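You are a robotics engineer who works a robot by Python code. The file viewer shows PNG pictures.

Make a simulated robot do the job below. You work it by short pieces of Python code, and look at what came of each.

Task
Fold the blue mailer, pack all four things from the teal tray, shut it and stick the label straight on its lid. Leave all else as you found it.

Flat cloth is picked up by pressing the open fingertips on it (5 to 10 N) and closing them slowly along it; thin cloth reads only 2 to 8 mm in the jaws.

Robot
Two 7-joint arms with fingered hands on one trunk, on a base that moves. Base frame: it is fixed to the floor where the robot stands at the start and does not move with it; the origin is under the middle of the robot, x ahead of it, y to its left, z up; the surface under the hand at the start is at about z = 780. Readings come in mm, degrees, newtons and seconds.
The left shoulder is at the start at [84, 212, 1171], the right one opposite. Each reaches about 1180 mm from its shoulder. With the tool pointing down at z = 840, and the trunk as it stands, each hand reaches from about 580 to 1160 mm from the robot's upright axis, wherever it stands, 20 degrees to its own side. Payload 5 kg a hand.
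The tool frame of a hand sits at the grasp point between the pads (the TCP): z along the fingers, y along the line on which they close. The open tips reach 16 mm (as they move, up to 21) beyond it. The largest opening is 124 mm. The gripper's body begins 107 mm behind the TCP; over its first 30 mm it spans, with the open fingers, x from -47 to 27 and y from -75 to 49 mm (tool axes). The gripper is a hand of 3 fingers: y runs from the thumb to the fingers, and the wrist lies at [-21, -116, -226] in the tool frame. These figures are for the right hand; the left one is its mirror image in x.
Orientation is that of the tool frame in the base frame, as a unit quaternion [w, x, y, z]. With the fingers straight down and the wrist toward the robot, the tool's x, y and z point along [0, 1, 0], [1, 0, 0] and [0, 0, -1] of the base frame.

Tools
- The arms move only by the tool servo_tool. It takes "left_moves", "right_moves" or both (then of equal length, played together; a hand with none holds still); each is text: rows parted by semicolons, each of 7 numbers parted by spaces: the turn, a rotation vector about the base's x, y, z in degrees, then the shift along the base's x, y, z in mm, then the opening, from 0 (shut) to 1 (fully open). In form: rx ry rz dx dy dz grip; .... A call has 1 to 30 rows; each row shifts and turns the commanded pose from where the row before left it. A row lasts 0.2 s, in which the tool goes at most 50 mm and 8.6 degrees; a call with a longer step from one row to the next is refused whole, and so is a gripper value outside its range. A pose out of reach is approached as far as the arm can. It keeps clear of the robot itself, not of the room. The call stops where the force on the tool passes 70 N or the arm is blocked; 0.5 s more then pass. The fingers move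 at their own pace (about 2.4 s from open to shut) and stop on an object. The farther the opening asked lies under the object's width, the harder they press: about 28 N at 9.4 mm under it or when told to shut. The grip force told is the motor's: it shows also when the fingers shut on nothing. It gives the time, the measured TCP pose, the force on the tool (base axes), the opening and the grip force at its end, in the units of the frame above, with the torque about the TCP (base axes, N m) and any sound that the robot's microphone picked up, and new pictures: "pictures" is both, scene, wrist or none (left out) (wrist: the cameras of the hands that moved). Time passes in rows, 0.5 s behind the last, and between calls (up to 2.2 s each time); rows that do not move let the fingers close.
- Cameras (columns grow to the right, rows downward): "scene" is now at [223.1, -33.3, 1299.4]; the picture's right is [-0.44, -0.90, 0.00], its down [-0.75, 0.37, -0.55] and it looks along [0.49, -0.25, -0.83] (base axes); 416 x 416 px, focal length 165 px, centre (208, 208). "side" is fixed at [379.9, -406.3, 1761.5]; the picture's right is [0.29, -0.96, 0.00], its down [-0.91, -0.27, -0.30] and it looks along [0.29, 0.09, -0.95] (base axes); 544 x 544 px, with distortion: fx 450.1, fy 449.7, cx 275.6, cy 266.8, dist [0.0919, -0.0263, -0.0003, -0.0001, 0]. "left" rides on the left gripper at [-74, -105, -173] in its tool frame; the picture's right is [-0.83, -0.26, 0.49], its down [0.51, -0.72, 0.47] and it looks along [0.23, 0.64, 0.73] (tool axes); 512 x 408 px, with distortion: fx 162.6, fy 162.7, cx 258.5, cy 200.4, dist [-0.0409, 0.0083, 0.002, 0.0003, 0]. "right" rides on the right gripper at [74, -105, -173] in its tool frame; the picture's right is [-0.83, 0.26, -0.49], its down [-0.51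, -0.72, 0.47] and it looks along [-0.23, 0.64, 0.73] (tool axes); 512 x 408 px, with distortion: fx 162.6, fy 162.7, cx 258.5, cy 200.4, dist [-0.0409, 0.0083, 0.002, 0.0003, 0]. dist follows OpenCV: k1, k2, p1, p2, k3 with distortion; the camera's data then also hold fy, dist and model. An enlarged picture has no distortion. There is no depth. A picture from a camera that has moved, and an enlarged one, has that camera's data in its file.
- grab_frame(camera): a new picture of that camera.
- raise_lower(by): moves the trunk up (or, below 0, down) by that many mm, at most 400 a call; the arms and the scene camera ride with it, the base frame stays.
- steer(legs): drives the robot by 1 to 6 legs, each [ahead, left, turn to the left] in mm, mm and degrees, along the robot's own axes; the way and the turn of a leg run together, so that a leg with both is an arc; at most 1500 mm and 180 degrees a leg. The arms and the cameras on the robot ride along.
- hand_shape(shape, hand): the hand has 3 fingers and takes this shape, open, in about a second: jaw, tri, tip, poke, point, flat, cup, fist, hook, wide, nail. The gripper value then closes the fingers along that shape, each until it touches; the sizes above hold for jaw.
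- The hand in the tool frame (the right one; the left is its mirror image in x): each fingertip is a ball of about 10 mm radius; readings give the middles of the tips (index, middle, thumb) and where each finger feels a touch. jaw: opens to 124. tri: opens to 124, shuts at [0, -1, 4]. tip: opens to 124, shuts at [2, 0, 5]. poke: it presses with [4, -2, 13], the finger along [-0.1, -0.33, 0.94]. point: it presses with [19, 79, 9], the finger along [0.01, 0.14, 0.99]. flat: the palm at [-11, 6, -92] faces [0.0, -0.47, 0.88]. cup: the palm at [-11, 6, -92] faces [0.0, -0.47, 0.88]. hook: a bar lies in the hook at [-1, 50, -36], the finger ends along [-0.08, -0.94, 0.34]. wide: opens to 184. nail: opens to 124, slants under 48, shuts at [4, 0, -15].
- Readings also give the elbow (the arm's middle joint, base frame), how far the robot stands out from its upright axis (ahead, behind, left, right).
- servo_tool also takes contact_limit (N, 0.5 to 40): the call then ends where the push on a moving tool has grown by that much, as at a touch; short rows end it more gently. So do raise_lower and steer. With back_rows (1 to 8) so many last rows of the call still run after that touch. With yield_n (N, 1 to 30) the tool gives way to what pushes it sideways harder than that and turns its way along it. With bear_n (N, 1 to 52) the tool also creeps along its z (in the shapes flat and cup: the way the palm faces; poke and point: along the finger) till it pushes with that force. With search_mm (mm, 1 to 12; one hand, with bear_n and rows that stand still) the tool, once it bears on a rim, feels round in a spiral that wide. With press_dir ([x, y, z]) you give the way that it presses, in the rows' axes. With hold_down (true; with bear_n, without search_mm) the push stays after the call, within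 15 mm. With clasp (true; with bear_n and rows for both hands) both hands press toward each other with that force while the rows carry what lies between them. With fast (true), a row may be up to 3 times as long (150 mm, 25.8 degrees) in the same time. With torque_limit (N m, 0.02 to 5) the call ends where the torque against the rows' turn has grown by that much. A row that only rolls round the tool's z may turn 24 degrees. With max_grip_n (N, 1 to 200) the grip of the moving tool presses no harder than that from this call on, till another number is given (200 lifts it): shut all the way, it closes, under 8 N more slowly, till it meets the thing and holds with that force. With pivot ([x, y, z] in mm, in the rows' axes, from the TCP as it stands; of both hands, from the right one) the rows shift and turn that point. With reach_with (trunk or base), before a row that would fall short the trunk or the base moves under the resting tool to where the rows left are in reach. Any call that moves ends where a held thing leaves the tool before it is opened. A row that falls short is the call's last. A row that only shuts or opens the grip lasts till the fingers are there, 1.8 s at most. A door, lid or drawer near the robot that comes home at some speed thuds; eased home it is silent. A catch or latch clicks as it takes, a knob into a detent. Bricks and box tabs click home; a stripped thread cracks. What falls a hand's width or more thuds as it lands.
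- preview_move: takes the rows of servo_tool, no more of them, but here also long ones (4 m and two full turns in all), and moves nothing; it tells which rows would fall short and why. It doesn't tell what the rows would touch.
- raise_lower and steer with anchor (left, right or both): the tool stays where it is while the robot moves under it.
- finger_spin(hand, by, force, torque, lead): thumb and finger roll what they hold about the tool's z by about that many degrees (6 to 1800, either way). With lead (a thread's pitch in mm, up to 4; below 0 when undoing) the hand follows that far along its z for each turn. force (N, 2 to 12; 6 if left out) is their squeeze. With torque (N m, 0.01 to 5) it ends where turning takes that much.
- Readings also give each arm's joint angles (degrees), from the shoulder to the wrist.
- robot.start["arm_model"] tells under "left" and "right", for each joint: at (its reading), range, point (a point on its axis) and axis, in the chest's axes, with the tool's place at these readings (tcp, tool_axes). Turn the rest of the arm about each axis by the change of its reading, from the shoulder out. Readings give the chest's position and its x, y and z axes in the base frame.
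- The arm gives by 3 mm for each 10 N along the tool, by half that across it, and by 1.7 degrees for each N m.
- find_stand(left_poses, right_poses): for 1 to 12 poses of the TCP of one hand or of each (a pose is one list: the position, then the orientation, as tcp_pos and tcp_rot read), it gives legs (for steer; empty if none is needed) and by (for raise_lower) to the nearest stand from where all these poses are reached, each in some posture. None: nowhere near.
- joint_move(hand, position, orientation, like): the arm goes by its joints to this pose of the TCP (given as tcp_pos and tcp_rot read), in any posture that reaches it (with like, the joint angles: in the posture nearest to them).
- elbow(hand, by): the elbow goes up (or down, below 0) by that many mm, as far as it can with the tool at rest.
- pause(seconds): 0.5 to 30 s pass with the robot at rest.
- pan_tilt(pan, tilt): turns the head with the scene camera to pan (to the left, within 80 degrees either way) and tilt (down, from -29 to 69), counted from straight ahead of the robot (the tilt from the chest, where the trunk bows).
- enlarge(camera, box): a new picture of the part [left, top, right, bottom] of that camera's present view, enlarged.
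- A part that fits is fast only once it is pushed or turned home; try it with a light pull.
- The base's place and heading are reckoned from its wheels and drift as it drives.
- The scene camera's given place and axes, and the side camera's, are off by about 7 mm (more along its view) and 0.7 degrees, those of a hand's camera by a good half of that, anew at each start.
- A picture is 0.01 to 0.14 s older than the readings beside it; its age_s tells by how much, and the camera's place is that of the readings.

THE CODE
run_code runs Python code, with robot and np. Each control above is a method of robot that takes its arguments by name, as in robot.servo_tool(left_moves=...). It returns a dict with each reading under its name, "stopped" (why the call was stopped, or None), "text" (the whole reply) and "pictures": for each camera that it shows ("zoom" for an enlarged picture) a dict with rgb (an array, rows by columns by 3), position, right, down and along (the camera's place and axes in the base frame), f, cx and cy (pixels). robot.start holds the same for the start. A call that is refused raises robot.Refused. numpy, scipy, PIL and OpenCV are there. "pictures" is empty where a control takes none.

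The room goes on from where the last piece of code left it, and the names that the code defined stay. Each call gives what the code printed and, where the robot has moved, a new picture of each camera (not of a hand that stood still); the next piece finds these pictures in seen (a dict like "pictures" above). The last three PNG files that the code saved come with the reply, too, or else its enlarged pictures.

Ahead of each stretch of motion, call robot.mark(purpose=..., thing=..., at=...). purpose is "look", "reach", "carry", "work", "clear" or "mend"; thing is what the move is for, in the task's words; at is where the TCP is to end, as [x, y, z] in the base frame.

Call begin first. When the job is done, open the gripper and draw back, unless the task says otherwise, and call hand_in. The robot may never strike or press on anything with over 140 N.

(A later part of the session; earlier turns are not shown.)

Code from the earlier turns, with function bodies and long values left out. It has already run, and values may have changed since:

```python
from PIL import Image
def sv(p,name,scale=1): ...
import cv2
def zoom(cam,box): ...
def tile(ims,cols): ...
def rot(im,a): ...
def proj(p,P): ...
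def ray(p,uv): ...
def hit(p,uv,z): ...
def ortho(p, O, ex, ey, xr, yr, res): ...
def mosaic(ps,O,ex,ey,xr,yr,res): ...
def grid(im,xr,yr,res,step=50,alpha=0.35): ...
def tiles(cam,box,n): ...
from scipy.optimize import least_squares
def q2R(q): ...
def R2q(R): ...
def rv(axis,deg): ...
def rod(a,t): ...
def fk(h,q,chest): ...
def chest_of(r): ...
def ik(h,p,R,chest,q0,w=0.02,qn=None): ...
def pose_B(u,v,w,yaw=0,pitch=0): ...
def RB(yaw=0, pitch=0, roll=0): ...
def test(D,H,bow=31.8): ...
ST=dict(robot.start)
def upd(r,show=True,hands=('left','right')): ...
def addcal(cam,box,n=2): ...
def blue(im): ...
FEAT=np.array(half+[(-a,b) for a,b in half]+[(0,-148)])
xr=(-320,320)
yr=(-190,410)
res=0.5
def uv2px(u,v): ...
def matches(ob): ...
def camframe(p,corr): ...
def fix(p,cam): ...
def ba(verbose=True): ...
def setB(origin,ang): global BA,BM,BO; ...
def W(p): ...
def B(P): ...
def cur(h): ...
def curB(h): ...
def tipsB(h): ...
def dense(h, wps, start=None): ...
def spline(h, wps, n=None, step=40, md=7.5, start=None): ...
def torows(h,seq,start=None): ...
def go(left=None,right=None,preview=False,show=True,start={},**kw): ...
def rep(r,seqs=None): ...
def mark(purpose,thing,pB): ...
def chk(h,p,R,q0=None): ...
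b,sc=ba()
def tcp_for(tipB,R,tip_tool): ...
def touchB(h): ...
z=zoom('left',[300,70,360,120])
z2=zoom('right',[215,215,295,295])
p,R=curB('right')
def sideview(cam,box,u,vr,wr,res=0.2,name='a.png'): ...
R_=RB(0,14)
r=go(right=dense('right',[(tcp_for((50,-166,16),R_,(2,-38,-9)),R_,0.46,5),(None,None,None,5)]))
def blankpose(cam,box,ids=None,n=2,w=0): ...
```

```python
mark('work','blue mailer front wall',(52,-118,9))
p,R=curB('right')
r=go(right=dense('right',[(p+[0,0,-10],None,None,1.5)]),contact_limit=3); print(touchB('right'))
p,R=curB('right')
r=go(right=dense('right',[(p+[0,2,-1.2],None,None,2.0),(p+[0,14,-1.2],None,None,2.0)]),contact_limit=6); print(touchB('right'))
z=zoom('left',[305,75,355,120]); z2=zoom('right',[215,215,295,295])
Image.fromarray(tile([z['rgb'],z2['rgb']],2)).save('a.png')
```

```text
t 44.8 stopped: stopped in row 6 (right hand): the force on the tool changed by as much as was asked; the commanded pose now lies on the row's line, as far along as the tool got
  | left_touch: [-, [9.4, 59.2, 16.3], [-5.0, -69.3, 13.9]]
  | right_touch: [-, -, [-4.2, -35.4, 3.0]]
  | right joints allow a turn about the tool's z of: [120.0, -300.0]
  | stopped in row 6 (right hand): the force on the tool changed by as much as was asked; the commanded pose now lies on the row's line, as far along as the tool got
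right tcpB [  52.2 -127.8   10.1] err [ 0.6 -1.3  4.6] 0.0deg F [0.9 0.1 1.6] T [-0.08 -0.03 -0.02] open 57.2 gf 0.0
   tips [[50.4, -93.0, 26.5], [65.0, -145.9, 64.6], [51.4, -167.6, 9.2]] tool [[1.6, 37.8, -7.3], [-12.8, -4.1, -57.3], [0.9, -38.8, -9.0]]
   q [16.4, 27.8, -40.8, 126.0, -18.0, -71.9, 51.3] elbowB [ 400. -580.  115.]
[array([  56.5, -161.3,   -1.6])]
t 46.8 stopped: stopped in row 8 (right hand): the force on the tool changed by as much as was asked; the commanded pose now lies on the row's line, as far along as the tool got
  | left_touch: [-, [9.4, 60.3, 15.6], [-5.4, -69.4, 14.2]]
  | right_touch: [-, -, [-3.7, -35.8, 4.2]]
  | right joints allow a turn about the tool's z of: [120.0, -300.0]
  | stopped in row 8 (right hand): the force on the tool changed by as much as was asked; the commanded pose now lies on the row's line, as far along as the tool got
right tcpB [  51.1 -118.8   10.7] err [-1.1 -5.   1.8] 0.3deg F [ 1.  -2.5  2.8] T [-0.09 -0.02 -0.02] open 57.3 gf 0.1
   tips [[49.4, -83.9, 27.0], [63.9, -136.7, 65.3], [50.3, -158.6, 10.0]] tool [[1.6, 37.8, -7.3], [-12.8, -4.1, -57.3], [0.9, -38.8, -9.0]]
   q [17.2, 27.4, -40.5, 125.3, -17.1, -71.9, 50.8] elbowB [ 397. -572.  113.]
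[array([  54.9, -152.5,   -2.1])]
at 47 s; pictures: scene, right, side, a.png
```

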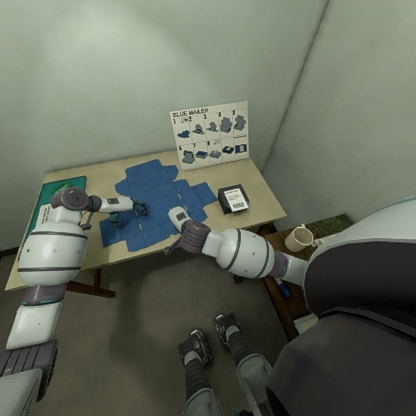

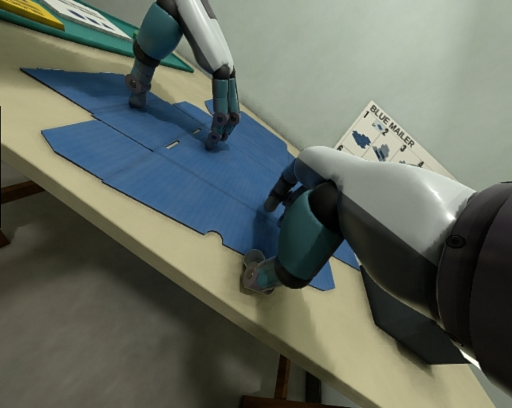

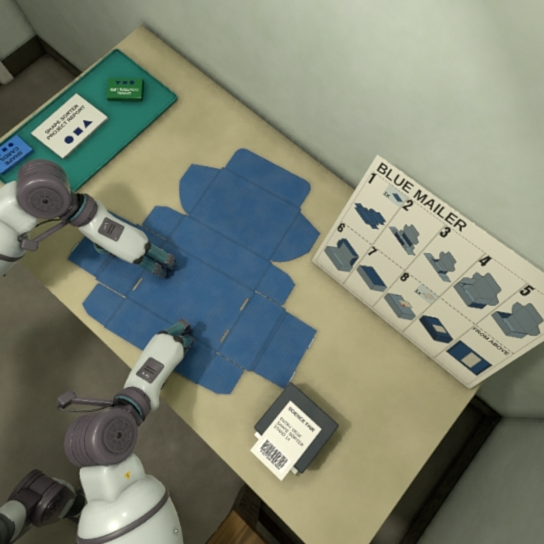

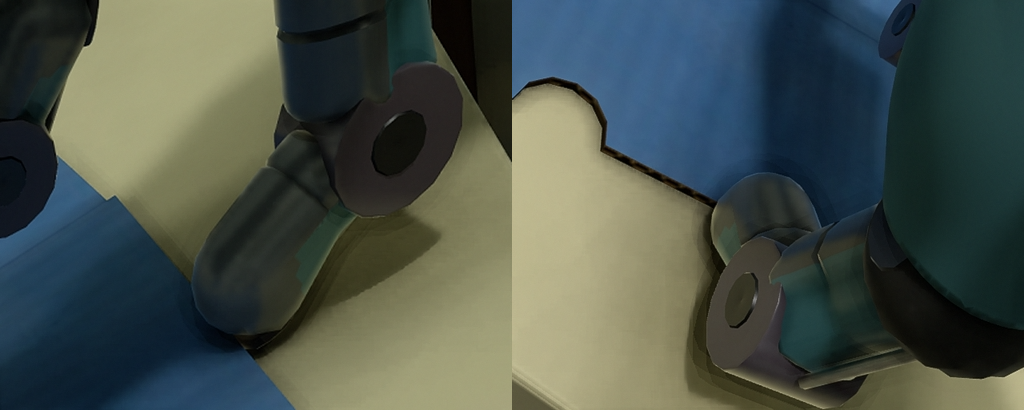

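```python
x,im=blankpose('side',[55,135,335,415],n=3)
p,R=curB('right')
r=go(right=dense('right',[(p+[0,1.5,0],None,None,2.0),(p+[0,2.0,4],None,None,2.0),(p+[0,3.0,14],RB(0,12),None,3.0)])); print(touchB('right'))
z=zoom('left',[290,55,370,125]); z2=zoom('right',[175,190,295,300])
Image.fromarray(tile([z['rgb'],z2['rgb']],2)).save('a.png')
```

```text
side blank du,dv,dang [0.14 1.65 0.4 ] n 34 med 0.12
t 49.1 stopped: None
  | left_touch: [[-13.4, 57.0, 16.4], [9.3, 59.1, 15.8], [-4.7, -67.7, 13.5]]
  | right joints allow a turn about the tool's z of: [110.0, -300.0]
right tcpB [  51.1 -116.2   23.7] err [ 0.1 -0.4 -1. ] 0.4deg F [ 0.2  0.3 -0.5] T [ 0.02 -0.    0.01] open 56.9 gf 0.0
   tips [[49.5, -80.8, 38.9], [64.1, -132.4, 78.8], [50.3, -156.0, 24.2]] tool [[1.6, 37.8, -7.3], [-12.8, -4.1, -57.3], [0.9, -38.8, -9.0]]
   q [18.6, 27.0, -39.7, 126.1, -14.1, -74.8, 49.1] elbowB [ 396. -564.  115.]
None
at 49 s; pictures: scene, right, side, a.png
```

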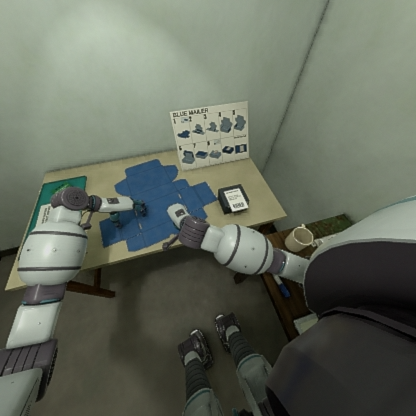

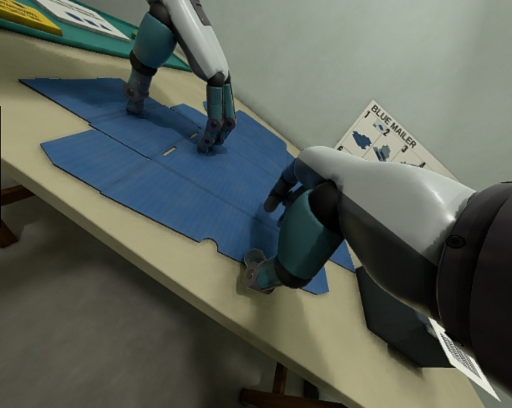

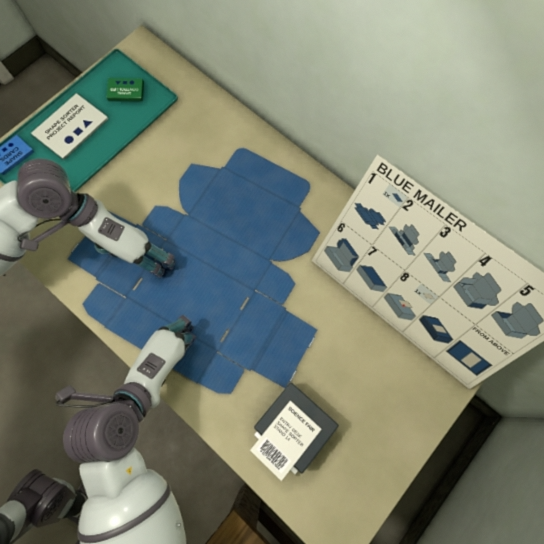

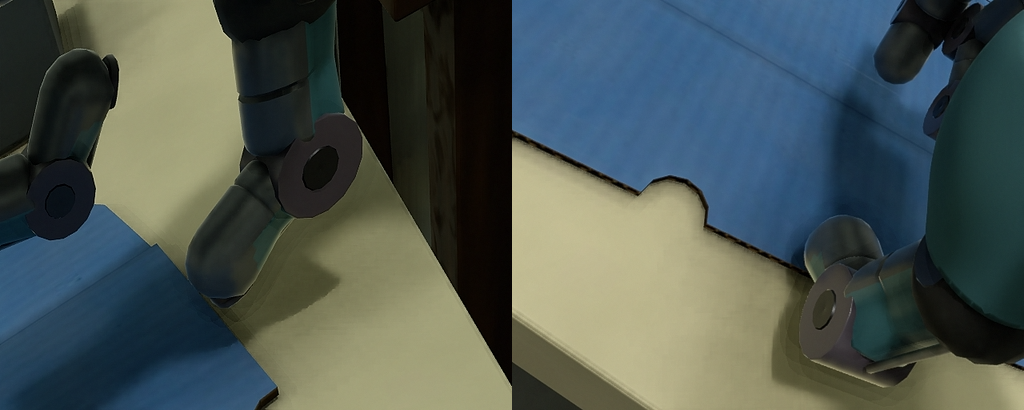

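```python
x,im=blankpose('side',[55,135,335,415],n=3)
def shiftB(x,w=0): setB(W([x[0],x[1],w]),BA+x[2])
shiftB(x)
mark('mend','blue mailer front wall',(40,-125,14))
TH=np.array(ST['right_fingertips'][2]); R_=RB(0,23)
r=go(right=spline('right',[(tcp_for((42,-166,19),RB(0,20),TH),RB(0,20),None),(tcp_for((38,-166,13),R_,TH),R_,None)],step=8))
p,R=curB('right')
r=go(right=dense('right',[(p+[0,0,-8],None,None,1.5)]),contact_limit=2.5); print(touchB('right'))
p,R=curB('right')
r=go(right=dense('right',[(p+[0,12,-0.3],None,None,2.0)]),contact_limit=5); print(touchB('right'))
z=zoom('left',[305,75,365,130]); z2=zoom('right',[215,215,295,295])
Image.fromarray(tile([z['rgb'],z2['rgb']],2)).save('a.png')
```

```text
side blank du,dv,dang [0.3  2.63 0.69] n 34 med 0.12
t 50.2 stopped: None
  | left_touch: [-, [10.1, 57.7, 15.5], [-4.9, -69.6, 13.9]]
  | right joints allow a turn about the tool's z of: [50.0, -310.0]
right tcpB [  39.7 -125.7   19.9] err [0.8 1.1 0. ] 0.2deg F [ 0.8 -0.1  0.5] T [-0.01  0.02  0.03] open 56.9 gf 0.1
   tips [[39.1, -92.4, 42.6], [52.6, -152.0, 71.0], [38.7, -164.9, 13.0]] tool [[0.8, 39.5, -7.8], [-12.8, -4.1, -57.3], [0.9, -38.8, -9.0]]
   q [13.1, 27.0, -41.6, 125.7, -29.1, -64.6, 55.2] elbowB [ 388. -612.  112.]
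t 51.9 stopped: stopped in row 6 (right hand): the force on the tool changed by as much as was asked; the commanded pose now lies on the row's line, as far along as the tool got
  | left_touch: [-, [9.6, 57.1, 15.9], [-4.9, -69.9, 13.7]]
  | right_touch: [-, -, [-0.7, -39.4, 2.7]]
  | right joints allow a turn about the tool's z of: [50.0, -310.0]
  | stopped in row 6 (right hand): the force on the tool changed by as much as was asked; the commanded pose now lies on the row's line, as far along as the tool got
right tcpB [  39.1 -125.7   15.5] err [-0.6  0.1  3.6] 0.3deg F [1.4 0.  2.1] T [-0.08 -0.01  0.05] open 57.1 gf 0.1
   tips [[38.4, -92.3, 38.1], [52.1, -151.7, 66.7], [38.1, -164.9, 8.7]] tool [[0.8, 39.5, -7.8], [-12.8, -4.1, -57.3], [0.9, -38.8, -9.0]]
   q [13.3, 27.3, -42.0, 125.2, -29.2, -64.4, 55.8] elbowB [ 386. -609.  112.]
[array([  39.7, -160.9,   -2.3])]
t 53.4 stopped: stopped in row 5 (right hand): the force on the tool changed by as much as was asked; the commanded pose now lies on the row's line, as far along as the tool got
  | left_touch: [-, [10.2, 57.8, 16.7], [-4.8, -70.3, 14.1]]
  | right_touch: [-, -, [-0.2, -37.3, 3.1]]
  | right joints allow a turn about the tool's z of: [50.0, -310.0]
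  | stopped in row 5 (right hand): the force on the tool changed by as much as was asked; the commanded pose now lies on the row's line, as far along as the tool got
right tcpB [  39.4 -121.8   16. ] err [ 0.3 -8.1  0.8] 0.0deg F [-0.  -2.5  1.6] T [-0.09 -0.02 -0.02] open 56.9 gf 0.0
   tips [[38.7, -88.4, 38.6], [52.4, -147.9, 67.2], [37.2, -161.9, 8.8]] tool [[0.8, 39.5, -7.8], [-12.8, -4.1, -57.3], [2.1, -39.8, -9.0]]
   q [13.7, 27.1, -41.8, 124.9, -28.8, -64.5, 55.5] elbowB [ 388. -609.  113.]
[array([  39.5, -154.9,   -1.4])]
at 53 s; pictures: scene, right, side, a.png
```

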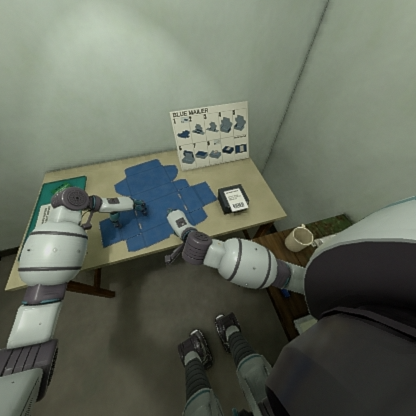

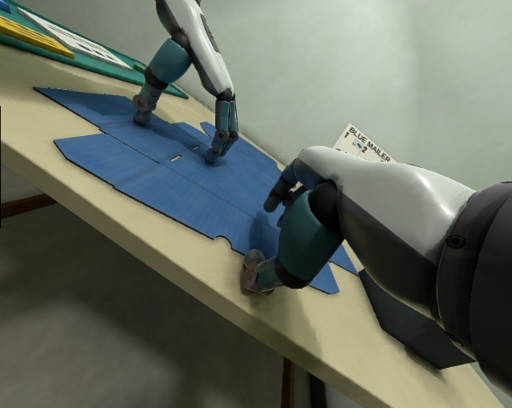

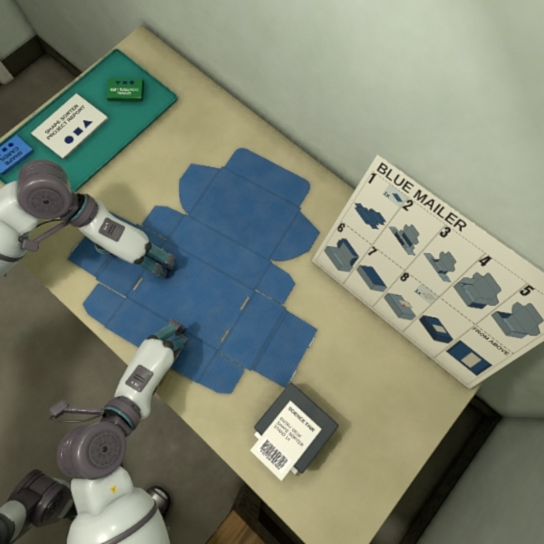

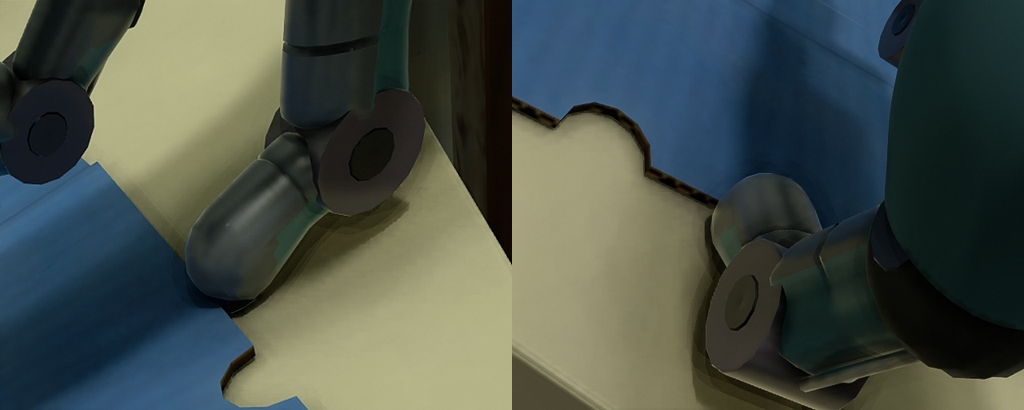

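```python
p,R=curB('right')
seq=[(p,R,0.46)]*4+dense('right',[(p+[0,0.2,5],None,None,1.25),(p+[0,3,22],None,None,3.5)])
r=go(right=seq,bear_n=7,press_dir=[float(v) for v in BM[:,1]]); print(touchB('right'))
z=zoom('left',[290,55,370,125]); z2=zoom('right',[175,190,295,300])
Image.fromarray(tile([z['rgb'],z2['rgb']],2)).save('a.png')
```

```text
t 56.6 stopped: None
  | left_touch: [-, [10.8, 57.5, 16.3], [-5.2, -70.0, 13.9]]
  | right_touch: [-, -, [6.2, -35.3, 2.2]]
  | right joints allow a turn about the tool's z of: [50.0, -310.0]
right tcpB [  40.6 -117.5   34.5] err [ 1.2  1.3 -3.5] 0.3deg F [ 2.3 -4.7 -3.6] T [ 0.01 -0.09  0.11] open 57.0 gf 0.0
   tips [[39.7, -84.1, 57.0], [53.4, -143.5, 85.7], [39.6, -157.1, 28.0]] tool [[0.8, 39.5, -7.8], [-12.8, -4.1, -57.3], [1.0, -39.0, -9.4]]
   q [14.8, 26.9, -41.3, 126.6, -27.1, -66.4, 53.5] elbowB [ 388. -599.  110.]
[array([  34.4, -149.1,   18.8])]
at 57 s; pictures: scene, right, side, a.png
```

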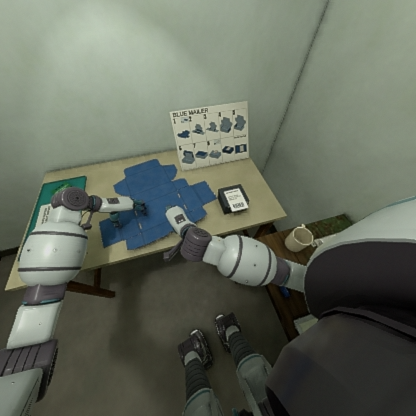

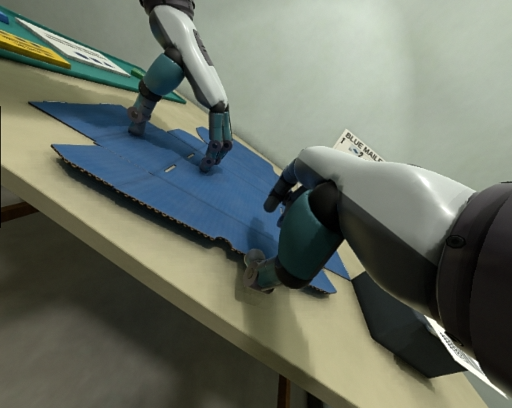

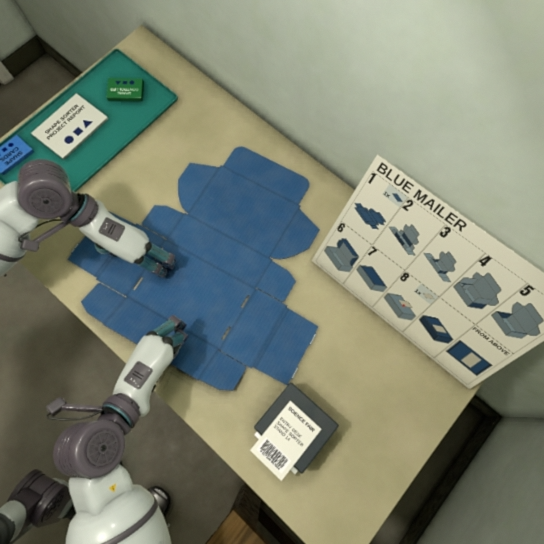

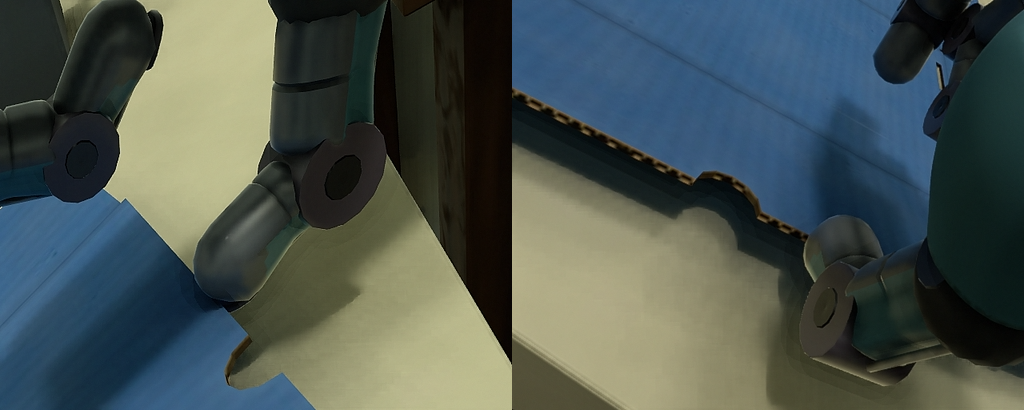

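```python
FRONT_IDS=[0,1,2,20,21,22,40]
ids=[i for i in range(41) if i not in FRONT_IDS]
x,im=blankpose('side',[55,135,335,415],ids,n=3)
Image.fromarray(grid(im,xr,yr,res)).save('a.png')
x2,im=blankpose('left',[135,90,415,408],ids,n=3)
r=robot.pause(seconds=0.5); upd(r,False); rep(r)
```

```text
side blank du,dv,dang [-0.29  3.18  0.81] n 28 med 0.12
left blank du,dv,dang [-0.19  2.85  0.74] n 7 med 0.26
t 57.1 stopped: None
  | left_mean force: [1.44, -0.59, 23.09]
  | left_touch: [-, [10.8, 57.7, 15.9], [-5.3, -69.6, 13.9]]
  | right_mean force: [-5.55, -0.8, -3.53]
  | right_touch: [-, -, [6.2, -36.8, 1.9]]
left tcpB [-135.1    3.4   15.8]  F [ 1.4  1.1 22.8] T [-0.06  0.46  0.26] open 97.1 gf 0.4
   tips [[-75.9, 5.4, 11.8], [-81.6, 28.3, 13.1], [-195.2, -6.5, 12.1]] tool [[-8.3, 58.6, 4.8], [15.3, 56.9, 3.8], [0.6, -61.0, 2.8]]
   q [40.3, 25.8, -25.2, 93.8, 63.3, -80.8, -53.4] elbowB [-425. -399.  163.]
right tcpB [  40.5 -117.5   34.5]  F [ 0.9 -5.  -3.3] T [ 0.05 -0.12  0.07] open 57.0 gf 0.0
   tips [[39.6, -84.1, 57.0], [53.3, -143.5, 85.7], [39.5, -157.1, 28.0]] tool [[0.8, 39.5, -7.8], [-12.8, -4.1, -57.3], [1.0, -39.0, -9.4]]
   q [14.8, 26.9, -41.3, 126.6, -27.1, -66.4, 53.5] elbowB [ 388. -599.  110.]
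at 57 s; pictures: scene, side, a.png
```

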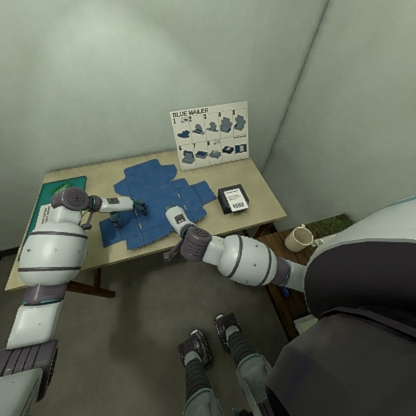

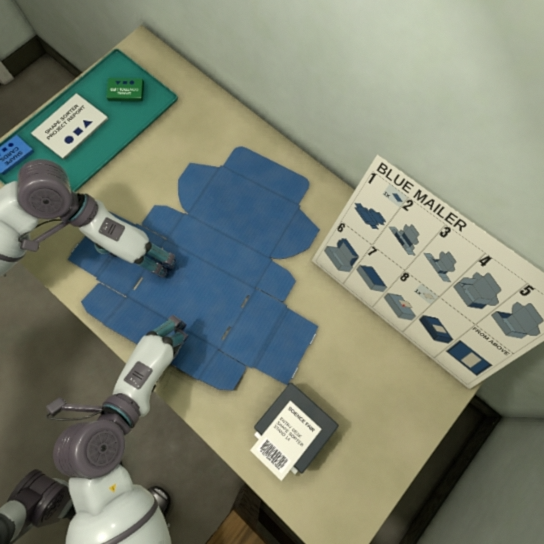

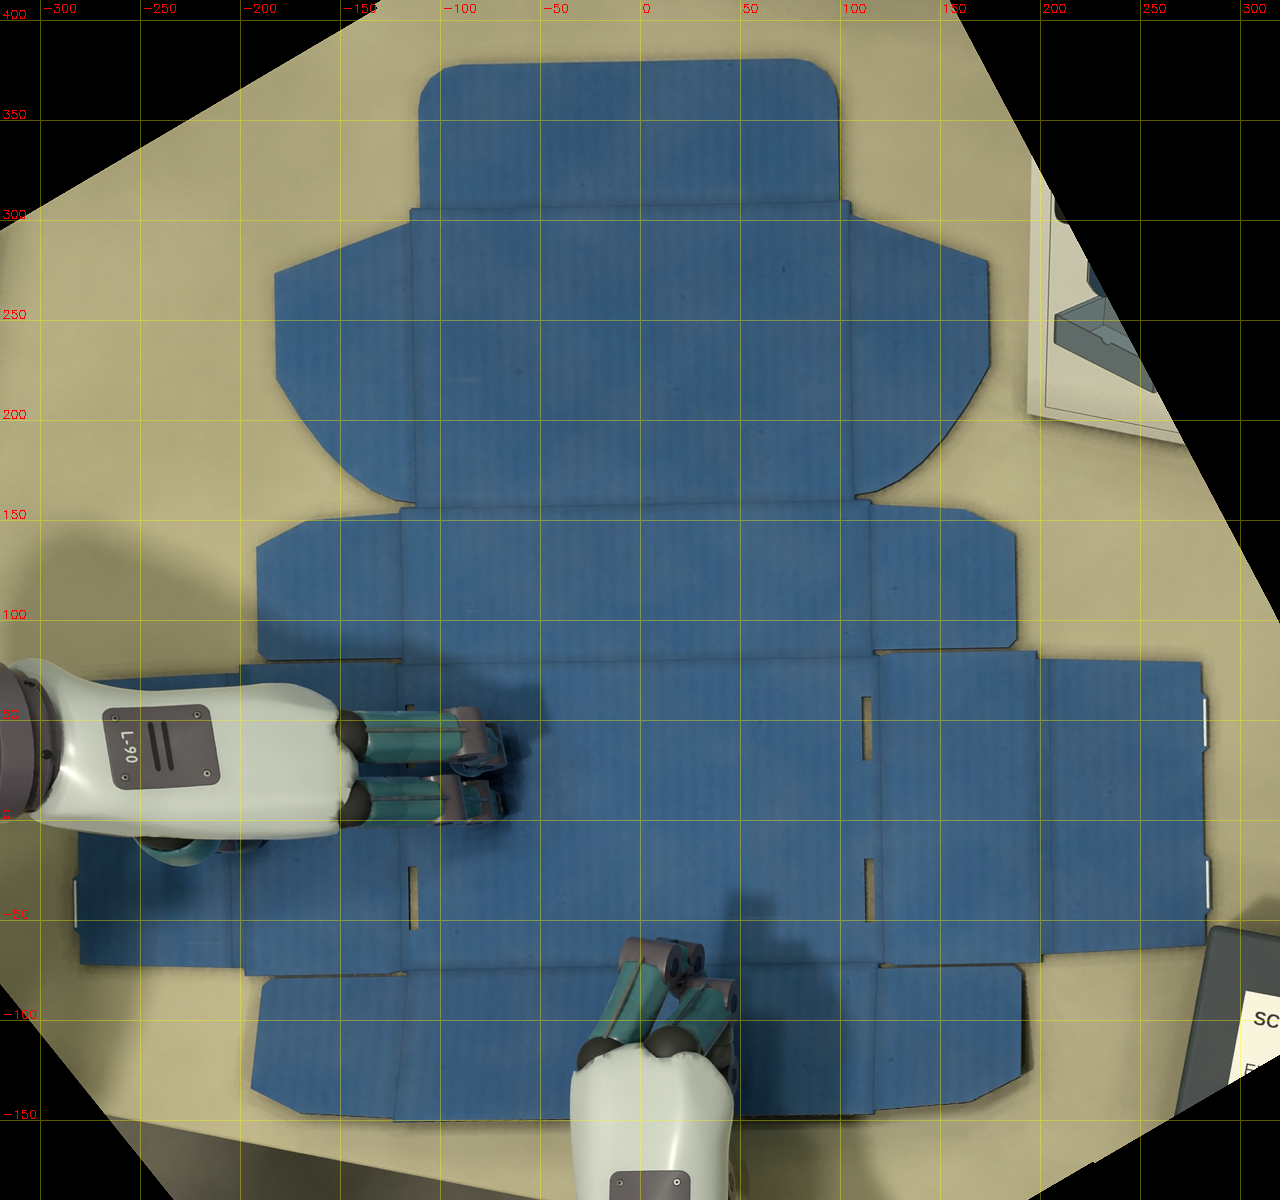

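```python
shiftB(x)
mark('work','blue mailer front wall',(40,-50,95))
p,R=curB('right'); tipc=touchB('right')[0]; print(tipc)
NAILR=np.array([1.0,-36.0,2.0])
t0=p+R@NAILR; rad=np.hypot(t0[1]+77,t0[2]+0.5); th0=np.degrees(np.arctan2(t0[2]+0.5,-77-t0[1])); print(t0,rad,th0)
def fw(th,r,u): return np.array([u,-77-r*np.cos(np.radians(th)),-0.5+r*np.sin(np.radians(th))])
def wdir(d): return [float(v) for v in BM@np.asarray(d,float)]
seq=[(fw(th,rad-1.0*(th-th0)/35,t0[0])-R@NAILR,R,0.46) for th in np.linspace(th0,50,10)[1:]]
r=go(right=seq+[seq[-1]]*2,bear_n=4.5,press_dir=wdir([0,np.cos(np.radians(32)),-np.sin(np.radians(32))])); print(touchB('right'))
z=zoom('left',[270,40,370,130]); z2=zoom('right',[155,170,295,300])
Image.fromarray(tile([z['rgb'],z2['rgb']],2)).save('a.png')
```

```text
[  32.4 -154.3   18.5]
[  37.64431401 -153.61419095   18.69124592] 78.98125204529414 14.062774525146844
t 59.8 stopped: None
  | left_mean force: [1.83, -0.74, 23.62]
  | left_touch: [-, [11.6, 57.7, 16.2], [-4.8, -70.2, 13.7]]
  | right_mean force: [-3.4, -0.45, -2.12]
  | right_touch: [-, -, [-2.4, -35.7, 3.0]]
  | right joints allow a turn about the tool's z of: [120.0, -310.0]
right tcpB [ 37.9 -92.1  75.5] err [-1.2  2.6  0.5] 0.3deg F [ 0.6 -4.  -1.3] T [-0.04 -0.02  0.  ] open 57.1 gf 0.0
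   tips [[37.7, -58.8, 98.1], [50.4, -118.5, 126.6], [35.2, -131.7, 68.0]] tool [[0.8, 39.5, -7.8], [-12.8, -4.1, -57.3], [2.1, -39.4, -8.5]]
   q [19.2, 25.5, -39.7, 127.9, -22.2, -70.3, 49.4] elbowB [ 370. -573.  106.]
[array([  39.7, -123.9,   58.8])]
at 60 s; pictures: scene, right, side, a.png
```

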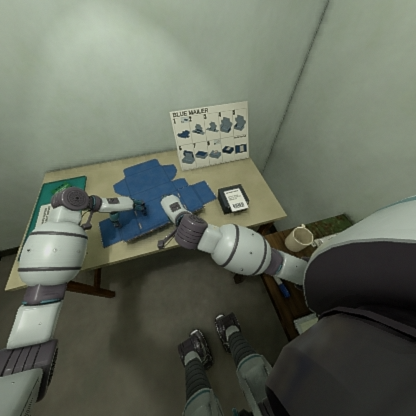

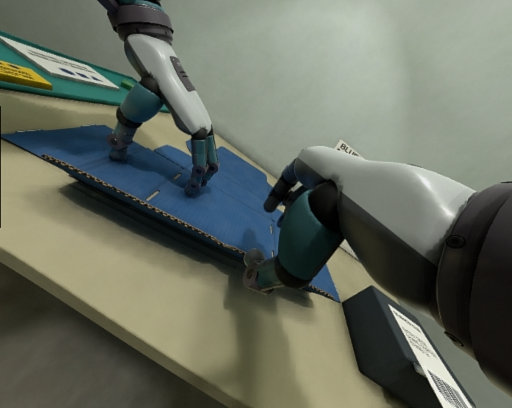

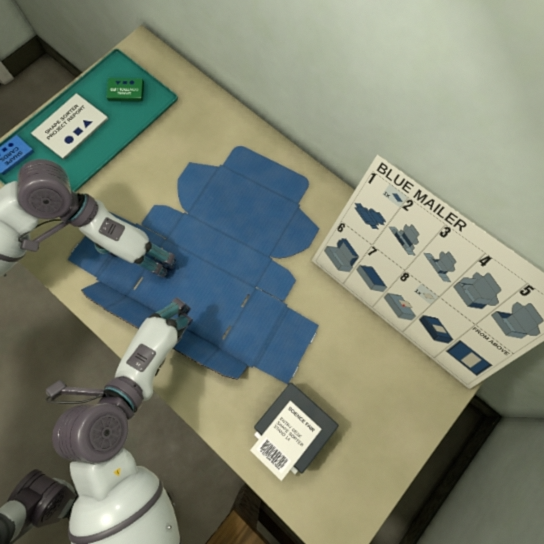

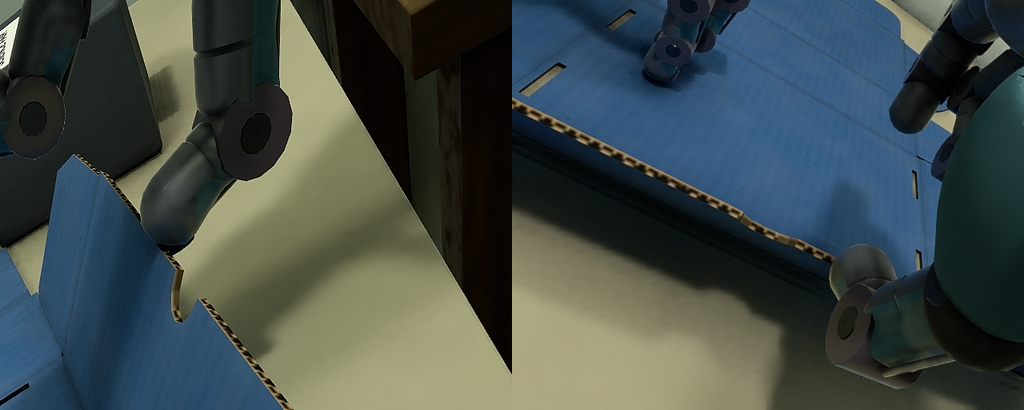

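```python
p,R=curB('right'); t0=p+R@NAILR; rad=np.hypot(t0[1]+77,t0[2]+0.5); th0=np.degrees(np.arctan2(t0[2]+0.5,-77-t0[1])); print(rad,th0)
ths=np.linspace(th0,101,10)[1:]
seq=[(fw(th,np.interp(th,[th0,th0+8,85,101],[rad,rad-0.8,rad-2.2,rad-4]),t0[0])-R@NAILR,R,0.46) for th in ths]
r=go(right=seq+[seq[-1]]*2); print(touchB('right'))
zA=zoom('left',[250,20,390,150])
p,R=curB('right')
mark('clear','blue mailer front wall',p+[0,-35,0])
r=go(right=dense('right',[(p+[0,-35,2],None,None,12)]))
z=zoom('left',[250,20,390,150])
Image.fromarray(tile([zA['rgb'],z['rgb']],2)).save('a.png')
```

```text
76.61415189041765 51.69265473667773
t 62.0 stopped: None
  | left_mean force: [2.27, -1.37, 23.57]
  | left_touch: [-, [11.4, 58.1, 16.0], [-5.5, -69.9, 13.7]]
  | right_mean force: [-2.67, 0.91, 1.75]
  | right_touch: [-, -, [-2.3, -36.3, 3.9]]
  | right joints allow a turn about the tool's z of: [120.0, -300.0]
right tcpB [ 38.2 -30.7  88.7] err [0.4 0.1 2. ] 0.2deg F [-0.3 -2.8  0.8] T [-0.08  0.01 -0.02] open 57.1 gf 0.0
   tips [[38.1, 2.7, 111.3], [50.8, -57.0, 139.8], [35.4, -70.2, 81.2]] tool [[0.8, 39.5, -7.8], [-12.8, -4.1, -57.3], [2.1, -39.4, -8.5]]
   q [25.8, 23.4, -38.2, 122.4, -17.0, -70.2, 47.1] elbowB [ 353. -520.  113.]
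[array([ 39.9, -62.6,  71. ])]
t 63.2 stopped: None
  | left_touch: [-, [11.8, 57.4, 16.8], [-5.3, -69.2, 14.7]]
  | right_touch: [-, -, [-3.4, -36.2, 3.9]]
  | right joints allow a turn about the tool's z of: [110.0, -310.0]
right tcpB [ 38.9 -65.5  89.1] err [ 0.7  0.2 -1.6] 0.2deg F [ 0.2 -1.1 -0.4] T [-0.01 -0.02  0.01] open 57.1 gf 0.1
   tips [[38.7, -32.2, 111.7], [51.5, -91.9, 140.2], [36.7, -105.5, 81.8]] tool [[0.8, 39.5, -7.8], [-12.8, -4.1, -57.3], [1.6, -39.7, -8.9]]
   q [22.6, 24.6, -38.9, 126.5, -19.5, -71.3, 48.0] elbowB [ 364. -547.  111.]
at 63 s; pictures: scene, right, side, a.png
```

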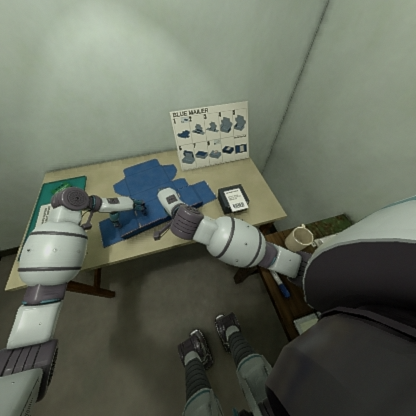

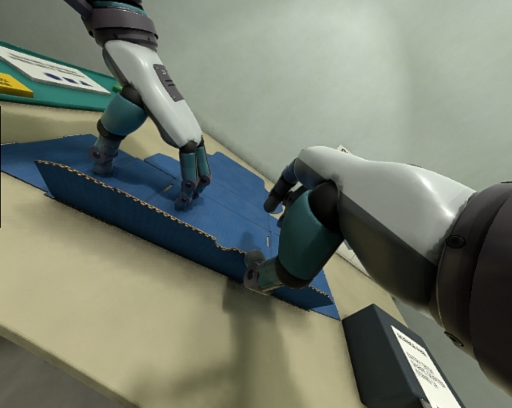

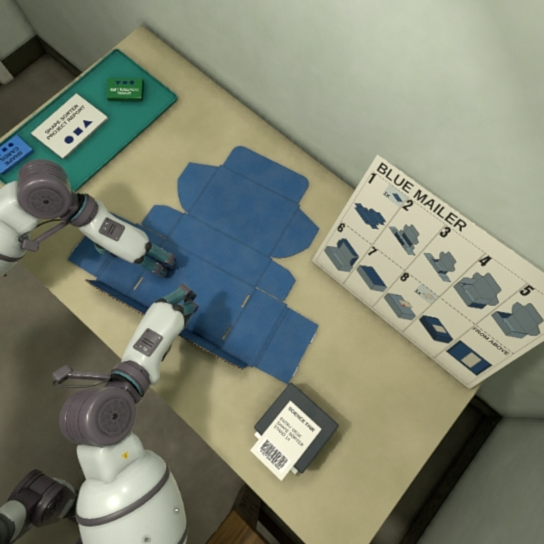

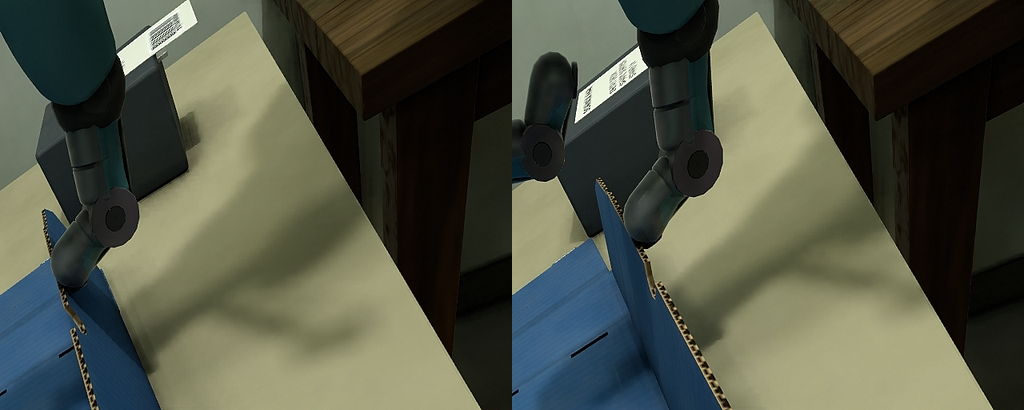

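```python
mark('work','blue mailer front wall',(39,0,62))
p,R=curB('right'); t0=p+R@NAILR; rad=np.hypot(t0[1]+77,t0[2]+0.5); th0=np.degrees(np.arctan2(t0[2]+0.5,-77-t0[1])); print(rad,th0)
ths=np.linspace(th0,136,8)[1:]
seq=[(fw(th,np.interp(th,[th0,101,120,136],[rad-0.5,71,67,66]),t0[0])-R@NAILR,R,0.46) for th in ths]
r=go(right=seq+[seq[-1]]*2); print(touchB('right'))
mark('clear','blue mailer front wall',fw(80,70,t0[0])-R@NAILR)
seq=[(fw(th,np.interp(th,[th0,101,120,136],[70,69,67,66]),t0[0])-R@NAILR,R,0.46) for th in np.linspace(136,76,7)[1:]]
r=go(right=seq); print(touchB('right'))
z=zoom('left',[250,20,420,270]); sv(z,'a.png',2)
```

```text
76.61758053688988 74.18921965988147
t 65.2 stopped: None
  | left_mean force: [1.91, -1.38, 23.29]
  | left_touch: [-, [11.0, 58.3, 16.1], [-4.3, -70.3, 14.1]]
  | right_mean force: [-2.18, 1.19, 4.15]
  | right_touch: [-, -, [-3.8, -36.3, 3.9]]
  | right joints allow a turn about the tool's z of: [120.0, -290.0]
right tcpB [38.1  2.2 64.1] err [-0.8 -0.6  2.9] 0.3deg F [ 0.9 -2.8  5. ] T [-0.19 -0.01 -0.02] open 56.9 gf 0.0
   tips [[37.9, 35.7, 86.6], [50.7, -23.9, 115.3], [37.5, -37.9, 57.1]] tool [[0.8, 39.5, -7.8], [-12.8, -4.1, -57.3], [0.0, -39.7, -9.0]]
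   q [27.8, 22.4, -38.1, 116.4, -16.6, -66.1, 47.7] elbowB [ 346. -505.  111.]
[array([ 41.4, -29.8,  46.5])]
t 66.9 stopped: None
  | left_touch: [-, [11.0, 58.0, 16.3], [-5.2, -70.7, 13.1]]
  | right_touch: [-, -, [-0.1, -29.6, -6.3]]
  | right joints allow a turn about the tool's z of: [120.0, -310.0]
right tcpB [ 40.8 -61.7  81.2] err [ 1.9 -0.1 -2. ] 0.5deg F [-0.1 -0.2 -0.8] T [-0.01  0.03  0.02] open 57.2 gf 0.1
   tips [[40.5, -28.5, 104.0], [53.1, -88.4, 132.2], [40.2, -101.7, 73.7]] tool [[0.8, 39.5, -7.8], [-12.8, -4.1, -57.3], [0.0, -39.7, -9.0]]
   q [22.1, 24.5, -38.7, 125.3, -20.2, -69.7, 48.2] elbowB [ 361. -550.  109.]
[array([ 40.5, -91.4,  75.3])]
at 67 s; pictures: scene, right, side, a.png
```

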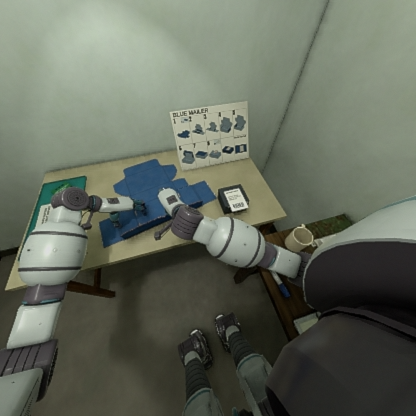

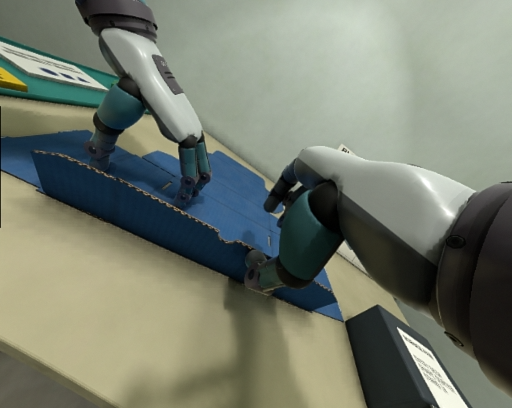

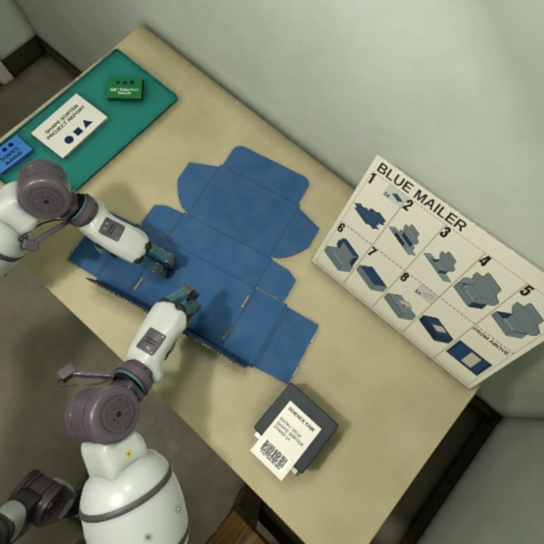

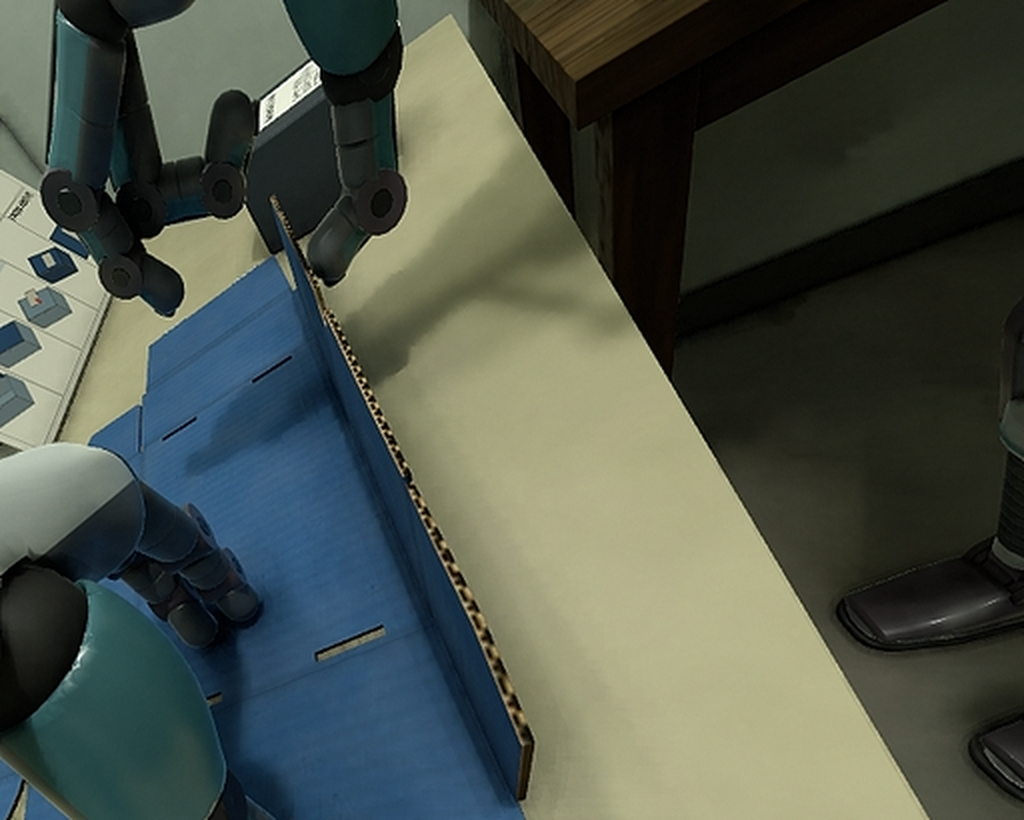

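```python
ANG=dict(F=80,Bk=0,FR=0,FL=0,BR=0,BL=0,R1=0,R2=0,R3=0,L1=0,L2=0,L3=0,Lid=0,T=0,DR=0,DL=0)
def hinge(T,pt,ax,deg):
    R=rv(ax,deg+1e-9); pt=np.array([pt[0],pt[1],HZ]); M=np.eye(4); M[:3,:3]=R; M[:3,3]=pt-R@pt; return T@M
HZ=-1.5
def panels(A):
    I=np.eye(4); P={}
    P['floor']=(I,[(-120,-77),(120,-77),(120,77),(-120,77)])
    TF=hinge(I,(0,-77),(-1,0,0),A['F']); P['front']=(TF,[(-118,-77),(118,-77),(118,-154.3),(-118,-154.3)])
    TB=hinge(I,(0,77),(1,0,0),A['Bk']); P['back']=(TB,[(-118,77),(118,77),(118,154.5),(-118,154.5)])
    TL=hinge(TB,(0,154.5),(1,0,0),A['Lid']); P['lid']=(TL,[(-110,154.5),(110,154.5),(110,304),(-110,304)])
    TT=hinge(TL,(0,304),(1,0,0),A['T']); P['tuck']=(TT,[(-105,304),(105,304),(105,355),(99,369),(84,375.7),(-84,375.7),(-99,369),(-105,355)])
    for s,n in((1,'R'),(-1,'L')):
        ear=[(118,80),(186,80),(190.2,84),(190.2,137),(165,149.3),(118,152.5)]
        P['F'+n]=(hinge(TF,(s*118,0),(0,-s,0),A['F'+n]),[(s*a,-b) for a,b in ear])
        P['B'+n]=(hinge(TB,(s*118,0),(0,-s,0),A['B'+n]),[(s*a,b) for a,b in ear])
        T1=hinge(I,(s*120,0),(0,-s,0),A[n+'1']); P[n+'1']=(T1,[(s*120,-78),(s*199.4,-78),(s*199.4,78),(s*120,78)])
        T2=hinge(T1,(s*199.4,0),(0,-s,0),A[n+'2']); P[n+'2']=(T2,[(s*199.4,-74),(s*205.4,-74),(s*205.4,74),(s*199.4,74)])
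        T3=hinge(T2,(s*205.4,0),(0,-s,0),A[n+'3']); P[n+'3']=(T3,[(s*205.4,-73.7),(s*281.3,-70.6),(s*281.3,70.6),(s*205.4,73.7)])
        P['D'+n]=(hinge(TL,(s*110,0),(0,-s,0),A['D'+n]),[(s*a,b) for a,b in[(110,157),(122,159),(134,165),(146,175),(158,189),(169,205),(178.5,221),(178.5,273),(110,297)]])
    return P
def ppt(A,name,u,v,w=0):
    T=panels(A)[name][0]; return (T@np.array([u,v,w,1.]))[:3]
def overlay(p,A,names=None,scale=2,ws=(0,)):
    im=np.array(Image.fromarray(p['rgb']).resize((p['rgb'].shape[1]*scale,p['rgb'].shape[0]*scale),Image.LANCZOS))
    for n,(T,poly) in panels(A).items():
        if names and n not in names: continue
        for w in ws:
            Q=np.array([(T@np.array([a,b,w,1.]))[:3] for a,b in poly]); Q=np.vstack([np.linspace(Q[i],Q[(i+1)%len(Q)],8) for i in range(len(Q))])
            uv=proj(p,BO+Q@BM.T)*scale
            if np.abs(uv).max()>2e4: continue
            cv2.polylines(im,[np.round((uv-0.5)*16).astype(np.int32)],True,(255,60,60),1,cv2.LINE_AA,4)
    return im
def view(cam,box,A=None,name='a.png',names=None,scale=2,ws=(0,)):
    z=fix(zoom(cam,box),cam)
    im=overlay(z,A or ANG,names if A is not False else ['none'],scale,ws)
    if name: Image.fromarray(im).save(name)
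    return z
zl=view('left',[250,20,420,270],name='a.png',ws=(0,-3),names=['front','FR','FL','floor'])
zs=view('side',[65,240,275,400],name='b.png',ws=(0,-3),names=['front','FR','FL','floor'])
for u in(-70,-20,40):
    for pt in(-7,):
        chk('right',(u,353,0),RB(0,pt))
for th,pt in[(30,-7),(60,-7),(90,-7),(105,-7),(120,5),(135,20),(145,30)]:
    t=np.array([-40,77+297*np.cos(np.radians(th)),297*np.sin(np.radians(th))]); R_=RB(0,pt)
    chk('right',t-R_@np.array([3,27,-4]),R_)
```

```text
right [-70 353   0] [ 83. -12. -42.   9.  21. -40.  26.] err 29.4 elbow [  68. -180.  386.] wrist [-38. 224. 236.]
right [-20 353   0] [ 83.  -9. -40.   9.  23. -41.  21.] err 21.4 elbow [  92. -174.  385.] wrist [  7. 234. 236.]
right [ 40 353   0] [ 83.  -6. -37.   9.  24. -42.  15.] err 14.4 elbow [ 121. -169.  385.] wrist [ 64. 244. 237.]
right [-37. 307. 148.] [ 77.  -2. -36.  46.  17. -73.  26.] err 0.1 elbow [ 157. -186.  338.] wrist [-16. 219. 386.]
right [-37. 198. 257.] [ 72.   6. -36.  79.  19. -96.  33.] err 0.1 elbow [ 217. -210.  296.] wrist [-16. 111. 494.]
right [-37.  50. 296.] [  64.   10.  -37.  106.   20. -113.   41.] err 0.0 elbow [ 251. -248.  249.] wrist [-16. -38. 534.]
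right [-37. -27. 286.] [  68.   20.  -49.  117.   32. -113.   58.] err 0.1 elbow [ 330. -247.  280.] wrist [ -16. -115.  524.]
right [-37. -98. 251.] [  53.   19.  -49.  132.   10. -113.   54.] err 0.2 elbow [ 320. -327.  192.] wrist [ -16. -233.  465.]
right [ -37. -157.  197.] [ 27.  16. -48. 140. -24. -96.  41.] err 0.1 elbow [ 288. -510.   93.] wrist [ -16. -343.  369.]
right [ -37. -188.  153.] [ 14.  19. -50. 139. -41. -77.  47.] err 0.1 elbow [ 310. -621.   87.] wrist [ -16. -401.  291.]
at 67 s; pictures: a.png, b.png
```

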